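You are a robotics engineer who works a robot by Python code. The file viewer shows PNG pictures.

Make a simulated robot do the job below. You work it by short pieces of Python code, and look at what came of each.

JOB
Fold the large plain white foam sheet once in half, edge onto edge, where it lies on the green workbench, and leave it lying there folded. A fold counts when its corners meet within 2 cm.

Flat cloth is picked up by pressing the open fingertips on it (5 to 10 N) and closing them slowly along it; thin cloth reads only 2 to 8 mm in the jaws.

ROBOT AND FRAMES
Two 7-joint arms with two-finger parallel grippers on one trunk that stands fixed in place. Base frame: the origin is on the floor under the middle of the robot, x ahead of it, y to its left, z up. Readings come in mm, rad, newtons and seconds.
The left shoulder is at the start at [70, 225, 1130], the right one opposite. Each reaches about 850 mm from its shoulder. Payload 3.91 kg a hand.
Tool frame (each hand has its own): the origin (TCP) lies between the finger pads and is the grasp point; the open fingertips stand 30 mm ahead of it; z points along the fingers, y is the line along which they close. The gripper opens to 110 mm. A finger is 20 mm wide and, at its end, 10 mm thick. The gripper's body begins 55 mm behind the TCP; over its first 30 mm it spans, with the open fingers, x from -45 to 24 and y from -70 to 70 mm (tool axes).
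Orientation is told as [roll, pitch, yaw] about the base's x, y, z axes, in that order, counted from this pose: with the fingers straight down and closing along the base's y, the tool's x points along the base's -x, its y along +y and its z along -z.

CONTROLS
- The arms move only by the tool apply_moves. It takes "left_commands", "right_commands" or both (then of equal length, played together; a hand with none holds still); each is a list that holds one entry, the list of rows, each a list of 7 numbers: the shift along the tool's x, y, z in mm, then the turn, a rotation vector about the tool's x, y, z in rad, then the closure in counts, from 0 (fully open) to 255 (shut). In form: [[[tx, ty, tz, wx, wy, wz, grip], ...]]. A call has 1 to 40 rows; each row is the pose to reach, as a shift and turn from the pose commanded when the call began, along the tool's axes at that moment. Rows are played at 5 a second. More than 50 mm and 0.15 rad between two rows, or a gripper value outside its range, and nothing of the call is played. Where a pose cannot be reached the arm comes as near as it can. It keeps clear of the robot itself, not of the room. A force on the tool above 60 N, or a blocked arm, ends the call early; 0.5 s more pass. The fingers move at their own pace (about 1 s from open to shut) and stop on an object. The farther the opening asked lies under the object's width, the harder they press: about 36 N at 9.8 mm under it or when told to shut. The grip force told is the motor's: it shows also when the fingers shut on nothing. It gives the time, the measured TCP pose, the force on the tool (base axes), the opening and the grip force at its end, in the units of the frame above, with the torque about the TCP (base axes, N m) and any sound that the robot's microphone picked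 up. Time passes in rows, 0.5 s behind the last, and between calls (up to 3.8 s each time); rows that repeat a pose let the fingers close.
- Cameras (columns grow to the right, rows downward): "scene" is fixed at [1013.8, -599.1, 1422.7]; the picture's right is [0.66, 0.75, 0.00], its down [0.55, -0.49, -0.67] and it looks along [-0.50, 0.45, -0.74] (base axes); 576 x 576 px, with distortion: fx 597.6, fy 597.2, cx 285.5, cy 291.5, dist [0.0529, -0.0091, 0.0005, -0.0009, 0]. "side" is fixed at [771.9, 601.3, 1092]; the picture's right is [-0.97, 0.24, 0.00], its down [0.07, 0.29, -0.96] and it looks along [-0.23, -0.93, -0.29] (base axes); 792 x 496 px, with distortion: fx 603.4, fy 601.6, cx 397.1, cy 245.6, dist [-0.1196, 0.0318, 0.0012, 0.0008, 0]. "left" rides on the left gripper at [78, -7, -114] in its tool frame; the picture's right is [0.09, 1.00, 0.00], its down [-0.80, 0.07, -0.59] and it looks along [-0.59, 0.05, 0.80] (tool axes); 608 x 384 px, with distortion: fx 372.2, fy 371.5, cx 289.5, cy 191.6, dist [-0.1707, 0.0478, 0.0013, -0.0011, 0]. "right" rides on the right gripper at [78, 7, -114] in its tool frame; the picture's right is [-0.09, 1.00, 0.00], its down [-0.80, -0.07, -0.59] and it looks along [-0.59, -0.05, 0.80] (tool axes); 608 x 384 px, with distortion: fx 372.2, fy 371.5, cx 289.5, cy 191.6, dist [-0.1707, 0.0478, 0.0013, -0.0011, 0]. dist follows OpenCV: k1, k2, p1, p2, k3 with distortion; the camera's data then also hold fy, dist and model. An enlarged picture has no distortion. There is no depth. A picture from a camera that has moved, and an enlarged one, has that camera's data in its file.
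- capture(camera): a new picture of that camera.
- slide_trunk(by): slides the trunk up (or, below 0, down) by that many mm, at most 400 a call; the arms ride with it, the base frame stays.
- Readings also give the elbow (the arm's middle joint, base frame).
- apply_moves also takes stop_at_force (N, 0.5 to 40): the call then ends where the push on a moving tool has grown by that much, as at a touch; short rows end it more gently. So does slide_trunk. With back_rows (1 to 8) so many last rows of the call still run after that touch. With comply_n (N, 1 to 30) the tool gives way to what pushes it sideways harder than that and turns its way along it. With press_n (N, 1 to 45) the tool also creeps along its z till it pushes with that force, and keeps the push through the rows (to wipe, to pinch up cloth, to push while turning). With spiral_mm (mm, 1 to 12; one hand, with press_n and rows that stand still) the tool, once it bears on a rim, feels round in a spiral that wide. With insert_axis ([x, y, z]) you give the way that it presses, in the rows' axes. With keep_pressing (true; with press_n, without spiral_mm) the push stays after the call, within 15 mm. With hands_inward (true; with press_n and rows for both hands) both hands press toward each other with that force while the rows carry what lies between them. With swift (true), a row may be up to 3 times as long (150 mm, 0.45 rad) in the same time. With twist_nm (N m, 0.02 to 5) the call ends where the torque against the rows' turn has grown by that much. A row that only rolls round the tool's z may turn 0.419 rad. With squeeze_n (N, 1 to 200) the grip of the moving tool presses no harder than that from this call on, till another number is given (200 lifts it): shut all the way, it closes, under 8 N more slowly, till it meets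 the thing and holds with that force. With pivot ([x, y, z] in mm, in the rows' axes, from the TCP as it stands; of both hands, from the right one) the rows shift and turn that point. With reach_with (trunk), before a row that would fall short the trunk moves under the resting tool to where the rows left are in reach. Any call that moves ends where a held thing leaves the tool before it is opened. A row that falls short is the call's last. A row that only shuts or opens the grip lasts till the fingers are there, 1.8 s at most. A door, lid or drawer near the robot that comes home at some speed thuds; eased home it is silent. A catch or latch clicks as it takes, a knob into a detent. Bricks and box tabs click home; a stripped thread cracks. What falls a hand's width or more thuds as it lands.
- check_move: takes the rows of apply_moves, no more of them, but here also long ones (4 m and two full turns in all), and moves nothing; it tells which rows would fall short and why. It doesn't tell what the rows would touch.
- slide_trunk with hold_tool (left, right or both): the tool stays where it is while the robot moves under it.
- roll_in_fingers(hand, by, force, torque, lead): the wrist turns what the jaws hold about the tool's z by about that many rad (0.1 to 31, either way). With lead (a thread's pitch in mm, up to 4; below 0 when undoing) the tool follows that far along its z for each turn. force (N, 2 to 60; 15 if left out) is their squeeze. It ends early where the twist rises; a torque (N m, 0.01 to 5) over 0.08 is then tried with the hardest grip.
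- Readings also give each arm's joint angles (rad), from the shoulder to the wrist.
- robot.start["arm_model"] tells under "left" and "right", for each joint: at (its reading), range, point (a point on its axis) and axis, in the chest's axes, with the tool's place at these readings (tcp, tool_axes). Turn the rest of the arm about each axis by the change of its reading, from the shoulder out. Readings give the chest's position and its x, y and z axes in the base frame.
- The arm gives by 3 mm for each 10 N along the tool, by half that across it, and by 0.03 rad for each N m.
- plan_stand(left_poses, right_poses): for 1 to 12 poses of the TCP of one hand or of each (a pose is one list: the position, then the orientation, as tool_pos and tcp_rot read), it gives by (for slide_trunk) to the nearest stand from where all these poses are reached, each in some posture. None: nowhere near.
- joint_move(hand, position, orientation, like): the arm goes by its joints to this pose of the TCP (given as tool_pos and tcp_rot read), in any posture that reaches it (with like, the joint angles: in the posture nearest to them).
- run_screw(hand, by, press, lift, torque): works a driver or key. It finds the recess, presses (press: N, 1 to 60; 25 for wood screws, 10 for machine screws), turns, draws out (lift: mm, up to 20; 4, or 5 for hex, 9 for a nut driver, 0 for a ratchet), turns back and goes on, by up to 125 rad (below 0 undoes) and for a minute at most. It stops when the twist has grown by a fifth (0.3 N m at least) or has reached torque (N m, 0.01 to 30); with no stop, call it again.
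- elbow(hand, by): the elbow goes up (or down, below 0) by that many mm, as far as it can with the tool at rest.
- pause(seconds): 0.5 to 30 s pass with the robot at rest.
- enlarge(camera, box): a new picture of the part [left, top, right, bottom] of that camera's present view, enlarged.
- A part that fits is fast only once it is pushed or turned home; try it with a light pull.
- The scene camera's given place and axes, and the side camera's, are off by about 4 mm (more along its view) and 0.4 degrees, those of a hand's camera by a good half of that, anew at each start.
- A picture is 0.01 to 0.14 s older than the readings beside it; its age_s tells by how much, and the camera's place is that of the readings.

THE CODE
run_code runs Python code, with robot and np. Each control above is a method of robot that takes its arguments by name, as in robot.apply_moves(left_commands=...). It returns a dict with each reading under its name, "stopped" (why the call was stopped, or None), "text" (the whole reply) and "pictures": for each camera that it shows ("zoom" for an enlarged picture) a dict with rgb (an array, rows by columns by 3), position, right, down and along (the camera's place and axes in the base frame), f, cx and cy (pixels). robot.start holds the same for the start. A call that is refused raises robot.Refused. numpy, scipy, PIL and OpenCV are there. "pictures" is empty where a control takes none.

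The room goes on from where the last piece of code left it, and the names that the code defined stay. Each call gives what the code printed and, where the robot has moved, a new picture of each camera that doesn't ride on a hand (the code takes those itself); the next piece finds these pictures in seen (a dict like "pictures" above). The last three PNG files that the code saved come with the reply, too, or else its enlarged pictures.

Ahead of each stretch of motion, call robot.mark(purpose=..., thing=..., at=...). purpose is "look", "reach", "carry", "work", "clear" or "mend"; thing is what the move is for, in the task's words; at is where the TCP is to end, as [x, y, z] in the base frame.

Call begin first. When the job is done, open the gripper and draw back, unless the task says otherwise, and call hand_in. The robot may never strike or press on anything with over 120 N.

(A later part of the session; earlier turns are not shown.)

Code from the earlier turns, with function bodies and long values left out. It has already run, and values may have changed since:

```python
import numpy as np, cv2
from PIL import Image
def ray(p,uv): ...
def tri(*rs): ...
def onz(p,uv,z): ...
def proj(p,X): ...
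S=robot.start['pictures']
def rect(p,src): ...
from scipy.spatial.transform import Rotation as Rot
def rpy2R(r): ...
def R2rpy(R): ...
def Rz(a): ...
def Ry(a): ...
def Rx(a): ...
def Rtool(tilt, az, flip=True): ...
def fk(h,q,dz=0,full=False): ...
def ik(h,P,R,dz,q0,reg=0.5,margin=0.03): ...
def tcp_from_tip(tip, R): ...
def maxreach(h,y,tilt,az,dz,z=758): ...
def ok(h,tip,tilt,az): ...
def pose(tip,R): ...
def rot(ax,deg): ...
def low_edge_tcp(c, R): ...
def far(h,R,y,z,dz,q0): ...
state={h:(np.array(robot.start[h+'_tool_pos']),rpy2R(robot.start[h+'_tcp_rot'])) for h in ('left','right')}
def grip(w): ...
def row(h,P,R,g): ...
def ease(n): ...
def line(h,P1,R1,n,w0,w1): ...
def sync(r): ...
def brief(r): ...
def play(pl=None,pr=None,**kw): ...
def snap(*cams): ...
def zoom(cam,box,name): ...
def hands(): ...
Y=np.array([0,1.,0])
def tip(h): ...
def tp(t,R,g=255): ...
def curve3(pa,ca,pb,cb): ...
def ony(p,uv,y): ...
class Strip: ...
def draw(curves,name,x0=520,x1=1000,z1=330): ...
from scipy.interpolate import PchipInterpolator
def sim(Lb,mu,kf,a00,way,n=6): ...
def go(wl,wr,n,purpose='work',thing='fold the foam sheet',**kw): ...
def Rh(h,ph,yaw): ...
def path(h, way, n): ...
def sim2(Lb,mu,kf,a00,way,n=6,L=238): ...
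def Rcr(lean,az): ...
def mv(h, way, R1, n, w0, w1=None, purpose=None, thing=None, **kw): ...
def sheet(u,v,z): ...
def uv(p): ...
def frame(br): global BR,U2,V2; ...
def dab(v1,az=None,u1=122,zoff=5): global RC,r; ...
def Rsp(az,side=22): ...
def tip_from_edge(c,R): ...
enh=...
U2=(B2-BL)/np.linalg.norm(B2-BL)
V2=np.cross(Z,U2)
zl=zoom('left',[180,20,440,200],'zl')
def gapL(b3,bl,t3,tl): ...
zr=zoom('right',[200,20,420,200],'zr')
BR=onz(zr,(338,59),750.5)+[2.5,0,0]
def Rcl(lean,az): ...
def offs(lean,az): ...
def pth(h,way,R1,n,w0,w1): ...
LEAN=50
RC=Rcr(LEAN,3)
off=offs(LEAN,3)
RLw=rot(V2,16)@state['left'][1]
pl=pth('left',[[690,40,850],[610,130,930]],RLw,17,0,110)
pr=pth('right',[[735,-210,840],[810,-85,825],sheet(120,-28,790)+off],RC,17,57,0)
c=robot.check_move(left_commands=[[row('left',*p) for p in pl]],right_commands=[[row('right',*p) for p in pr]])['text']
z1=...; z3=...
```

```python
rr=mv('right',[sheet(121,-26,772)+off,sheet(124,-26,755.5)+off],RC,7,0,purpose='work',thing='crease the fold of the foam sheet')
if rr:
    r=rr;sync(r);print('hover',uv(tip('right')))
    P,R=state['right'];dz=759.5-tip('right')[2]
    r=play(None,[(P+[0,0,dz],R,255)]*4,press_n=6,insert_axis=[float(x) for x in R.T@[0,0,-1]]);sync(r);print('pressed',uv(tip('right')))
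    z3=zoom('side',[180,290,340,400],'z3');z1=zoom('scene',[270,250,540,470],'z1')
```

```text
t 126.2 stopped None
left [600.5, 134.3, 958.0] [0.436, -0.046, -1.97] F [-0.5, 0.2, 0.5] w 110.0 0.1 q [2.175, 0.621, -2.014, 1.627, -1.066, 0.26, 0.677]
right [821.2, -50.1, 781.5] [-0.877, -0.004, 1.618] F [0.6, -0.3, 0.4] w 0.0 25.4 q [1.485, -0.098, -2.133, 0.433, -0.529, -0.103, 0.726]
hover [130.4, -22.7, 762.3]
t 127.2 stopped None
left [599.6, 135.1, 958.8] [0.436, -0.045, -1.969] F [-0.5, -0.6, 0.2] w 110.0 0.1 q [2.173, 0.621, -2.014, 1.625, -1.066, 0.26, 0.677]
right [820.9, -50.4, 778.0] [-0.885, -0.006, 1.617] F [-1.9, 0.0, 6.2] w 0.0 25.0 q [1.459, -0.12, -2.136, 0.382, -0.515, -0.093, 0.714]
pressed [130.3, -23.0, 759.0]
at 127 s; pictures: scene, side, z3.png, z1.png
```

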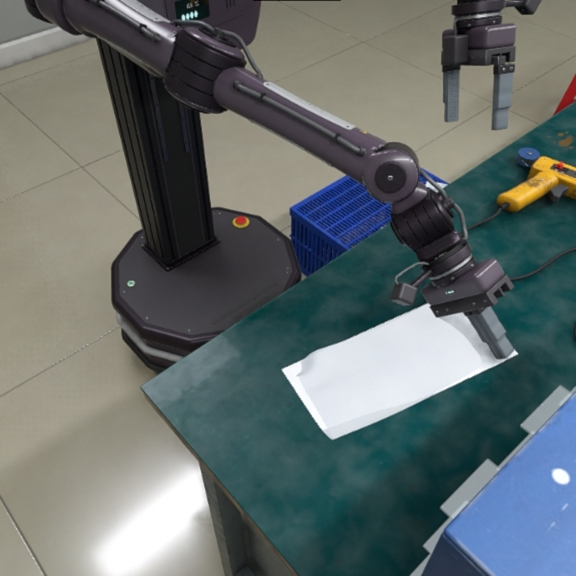

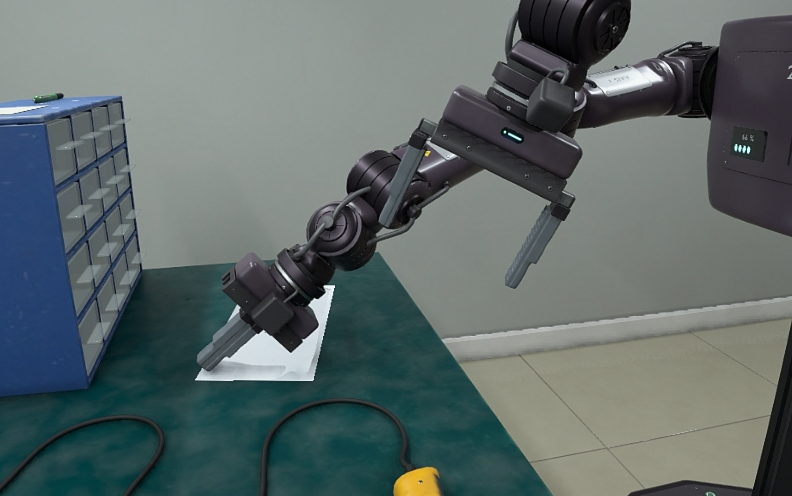

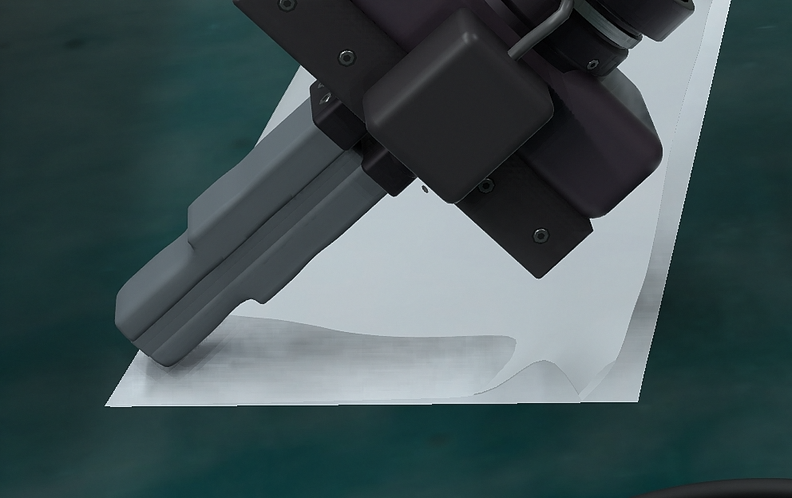

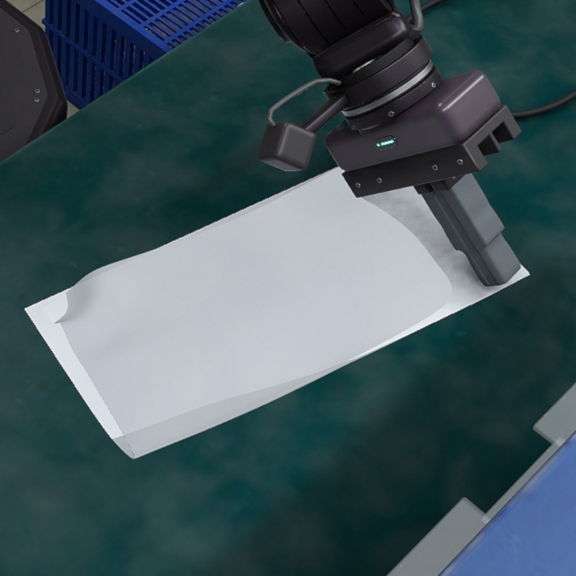

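```python
tR=tip('right')
rr=mv('right',[tR+[-2,0,26],tR+[-25,-15,75],[720,-150,905],[590,-290,945]],Rcr(25,0),18,0,110,purpose='clear',thing='foam sheet')
if rr:
    r=rr;sync(r)
    z3=zoom('side',[180,265,350,395],'z3');z1=zoom('scene',[270,250,540,470],'z1');hp=hands()
```

```text
t 131.9 stopped None
left [601.0, 133.1, 958.0] [0.434, -0.043, -1.971] F [0.1, -0.1, 0.7] w 110.0 0.0 q [2.175, 0.62, -2.014, 1.621, -1.068, 0.262, 0.675]
right [579.9, -288.5, 969.0] [-0.426, 0.008, 1.579] F [0.0, -0.8, -0.9] w 110.0 0.1 q [2.269, 0.901, -2.056, 1.696, -1.279, 0.127, 0.764]
at 132 s; pictures: scene, side, z3.png, z1.png, hands.png
```

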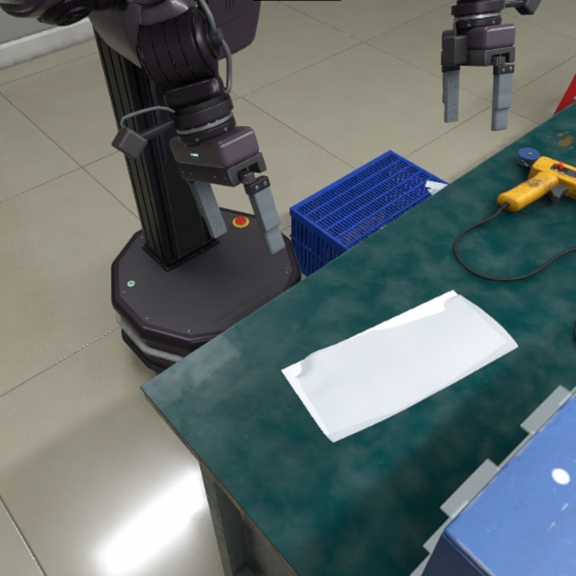

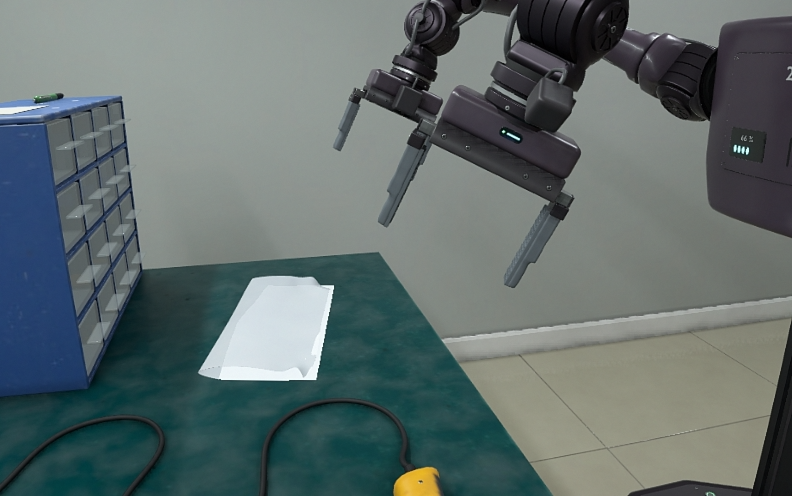

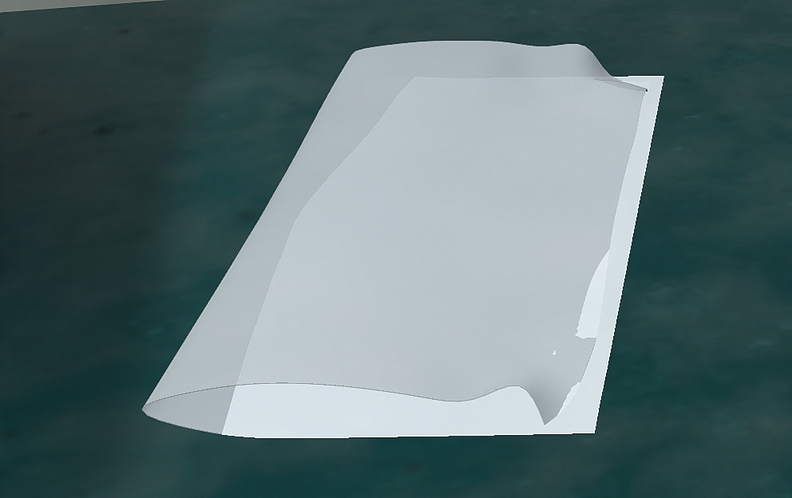

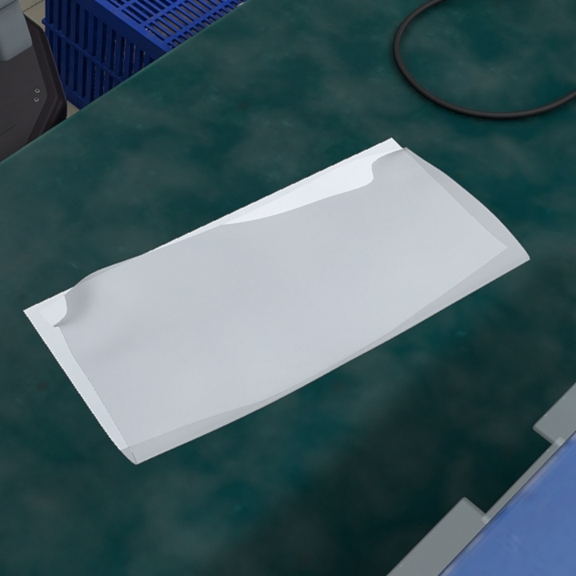

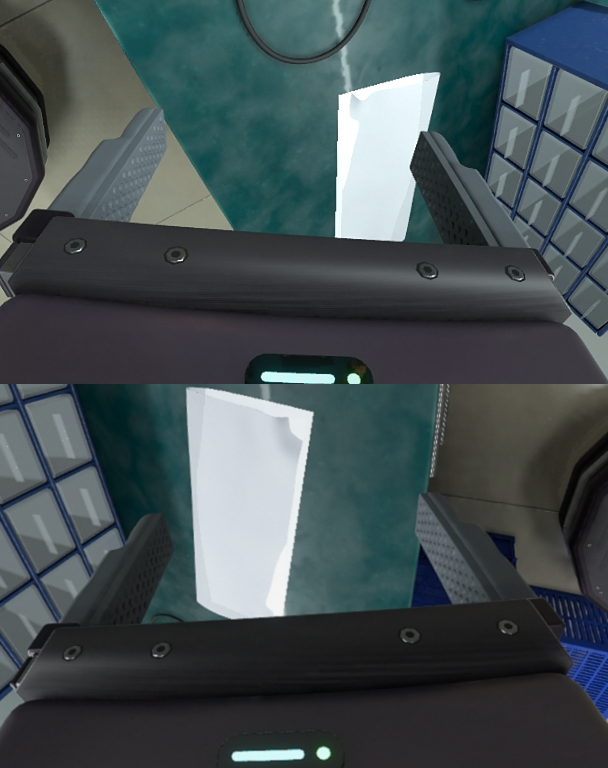

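```python
r=robot.pause(seconds=5)
z3=zoom('side',[270,345,340,392],'z3');zl=zoom('left',[325,70,405,125],'zl');zr=zoom('right',[255,5,335,65],'zr')
g=zr['rgb'].astype(float).mean(2);d=cv2.GaussianBlur(g,(0,0),1)-cv2.GaussianBlur(g,(0,0),8)
Image.fromarray(np.hstack([zr['rgb'],np.repeat(np.clip(128+d*14,0,255).astype(np.uint8)[...,None],3,2)])).save('zr.png')
```

```text
at 137 s; pictures: scene, side, z3.png, zl.png, zr.png
```

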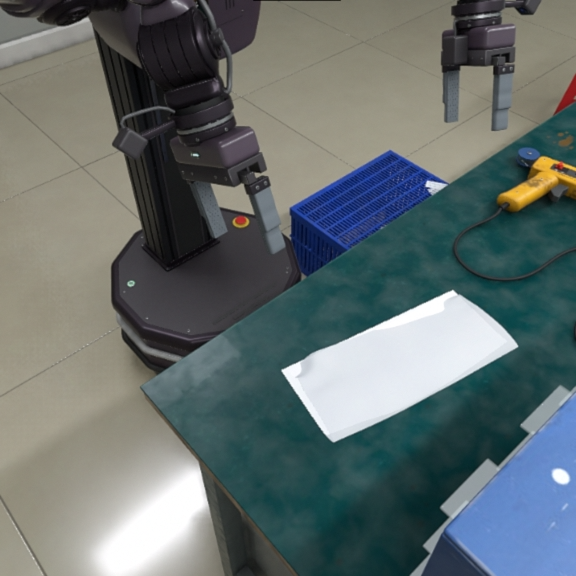

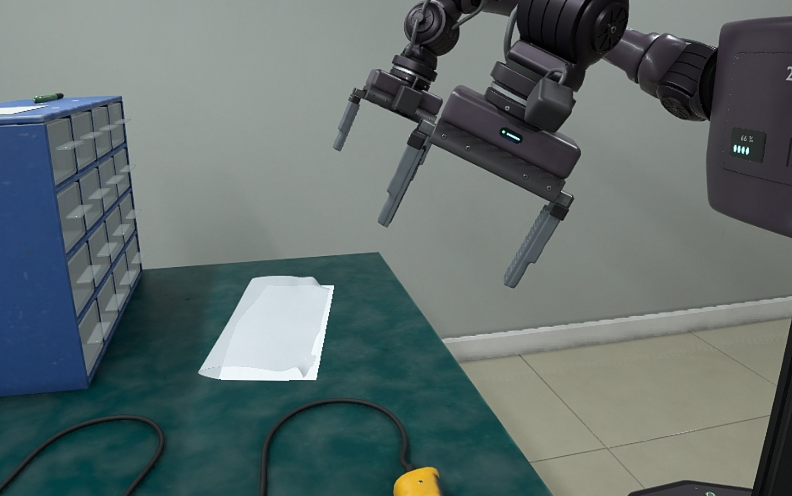

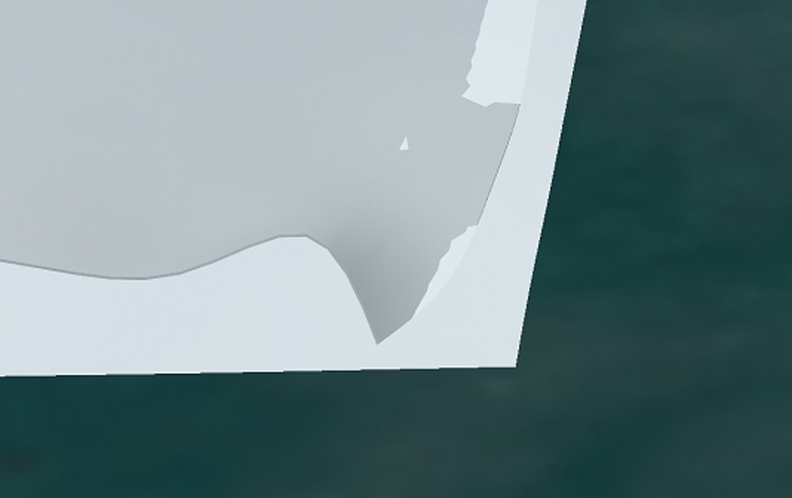

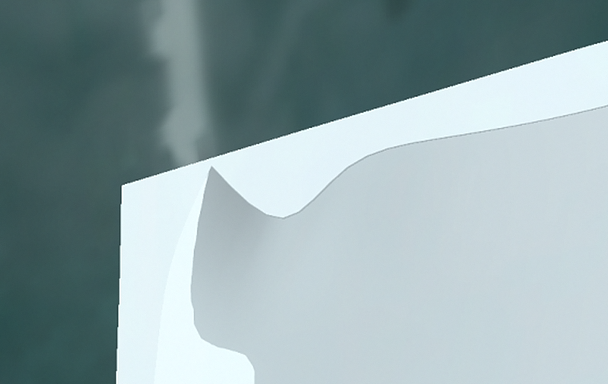

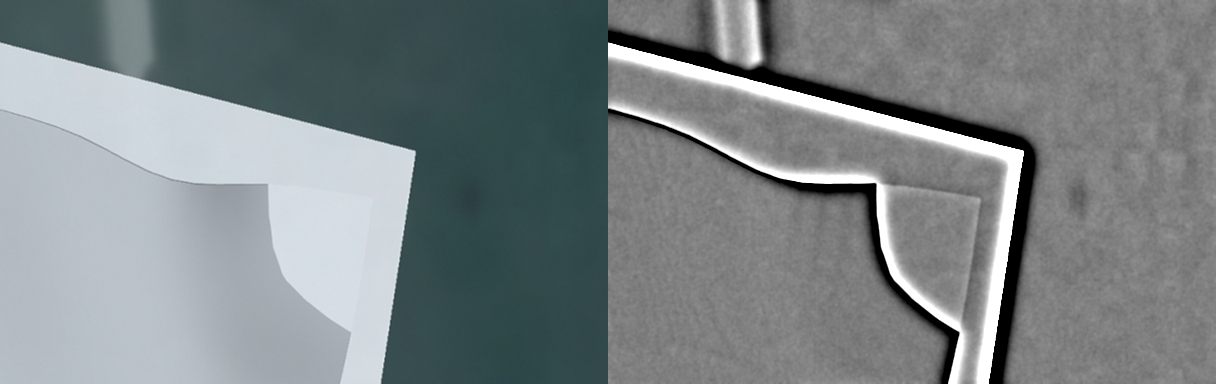

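```python
gapL((516,367),(122,185),(377,344),(212,166))
B=onz(zr,(416,151),750.5);T=onz(zr,(372,198),752);print('right gap',np.linalg.norm(T-B),B,T)
z1=zoom('scene',[270,250,540,470],'z1');z4=zoom('side',[180,265,350,395],'z4')
print('corners',[onz(z1,u,z).round() for u,z in (((23,311),750.5),((392,138),750.5),((530,259),760),((135,464),763))])
print('height left',ony(z4,(275,383),-14)[2],'right',ony(z4,(470,41),-305)[2])
# other things: compare with the start
now=robot.capture(camera='scene')['pictures']['scene']['rgb']
Image.fromarray(np.hstack([S['scene']['rgb'],now])).save('cmp.png')
```

```text
left [718.74   2.16 752.68] [733.21  -0.14 756.14] gap 15.0513914326651 [-3.1, 0.3, 752.7] [11.5, 1.2, 756.1]
 on table 15.26673888348918 15.657397034478313
right gap 9.526559573090774 [ 656.04 -292.26  750.5 ] [ 662.89 -285.82  752.  ]
corners [array([ 659., -294.,  750.]), array([721.,  -0., 750.]), array([850., -27., 760.]), array([ 786., -321.,  763.])]
height left 771.9158457008164 right 769.0745114453211
at 137 s; pictures: z1.png, z4.png, cmp.png
```

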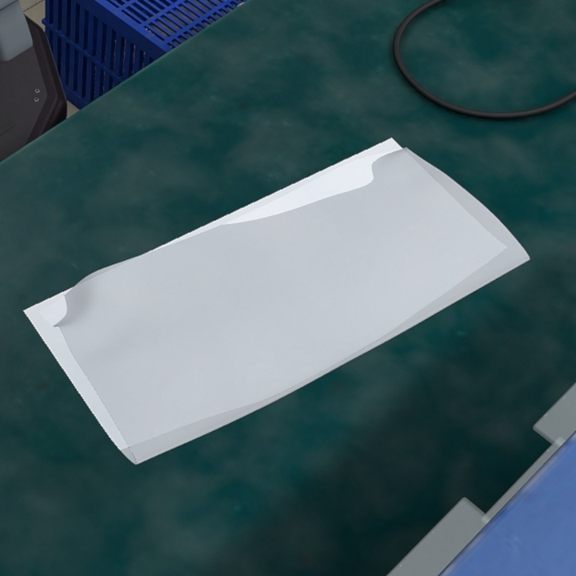

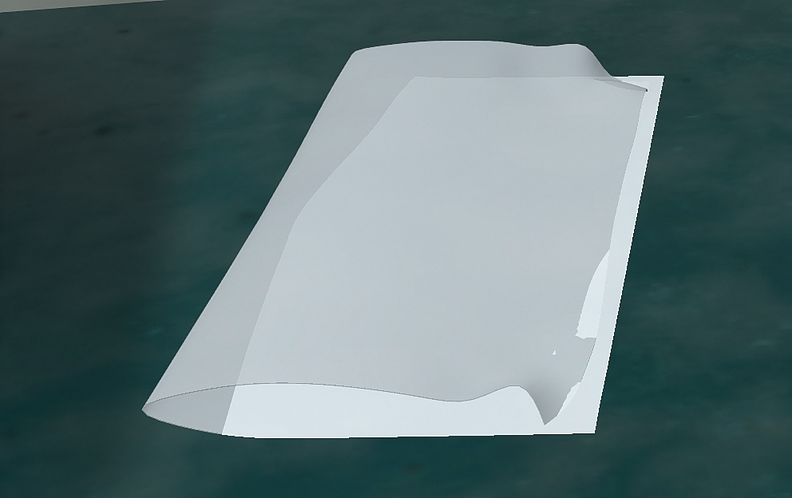

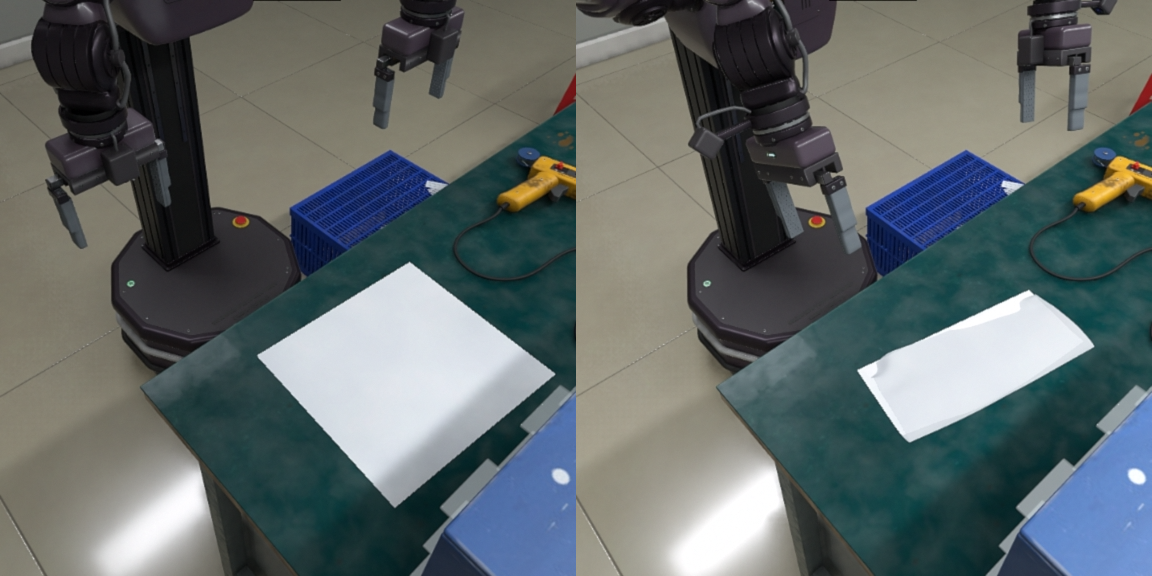

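Request:
hand_in()

```text
Handed in.
```

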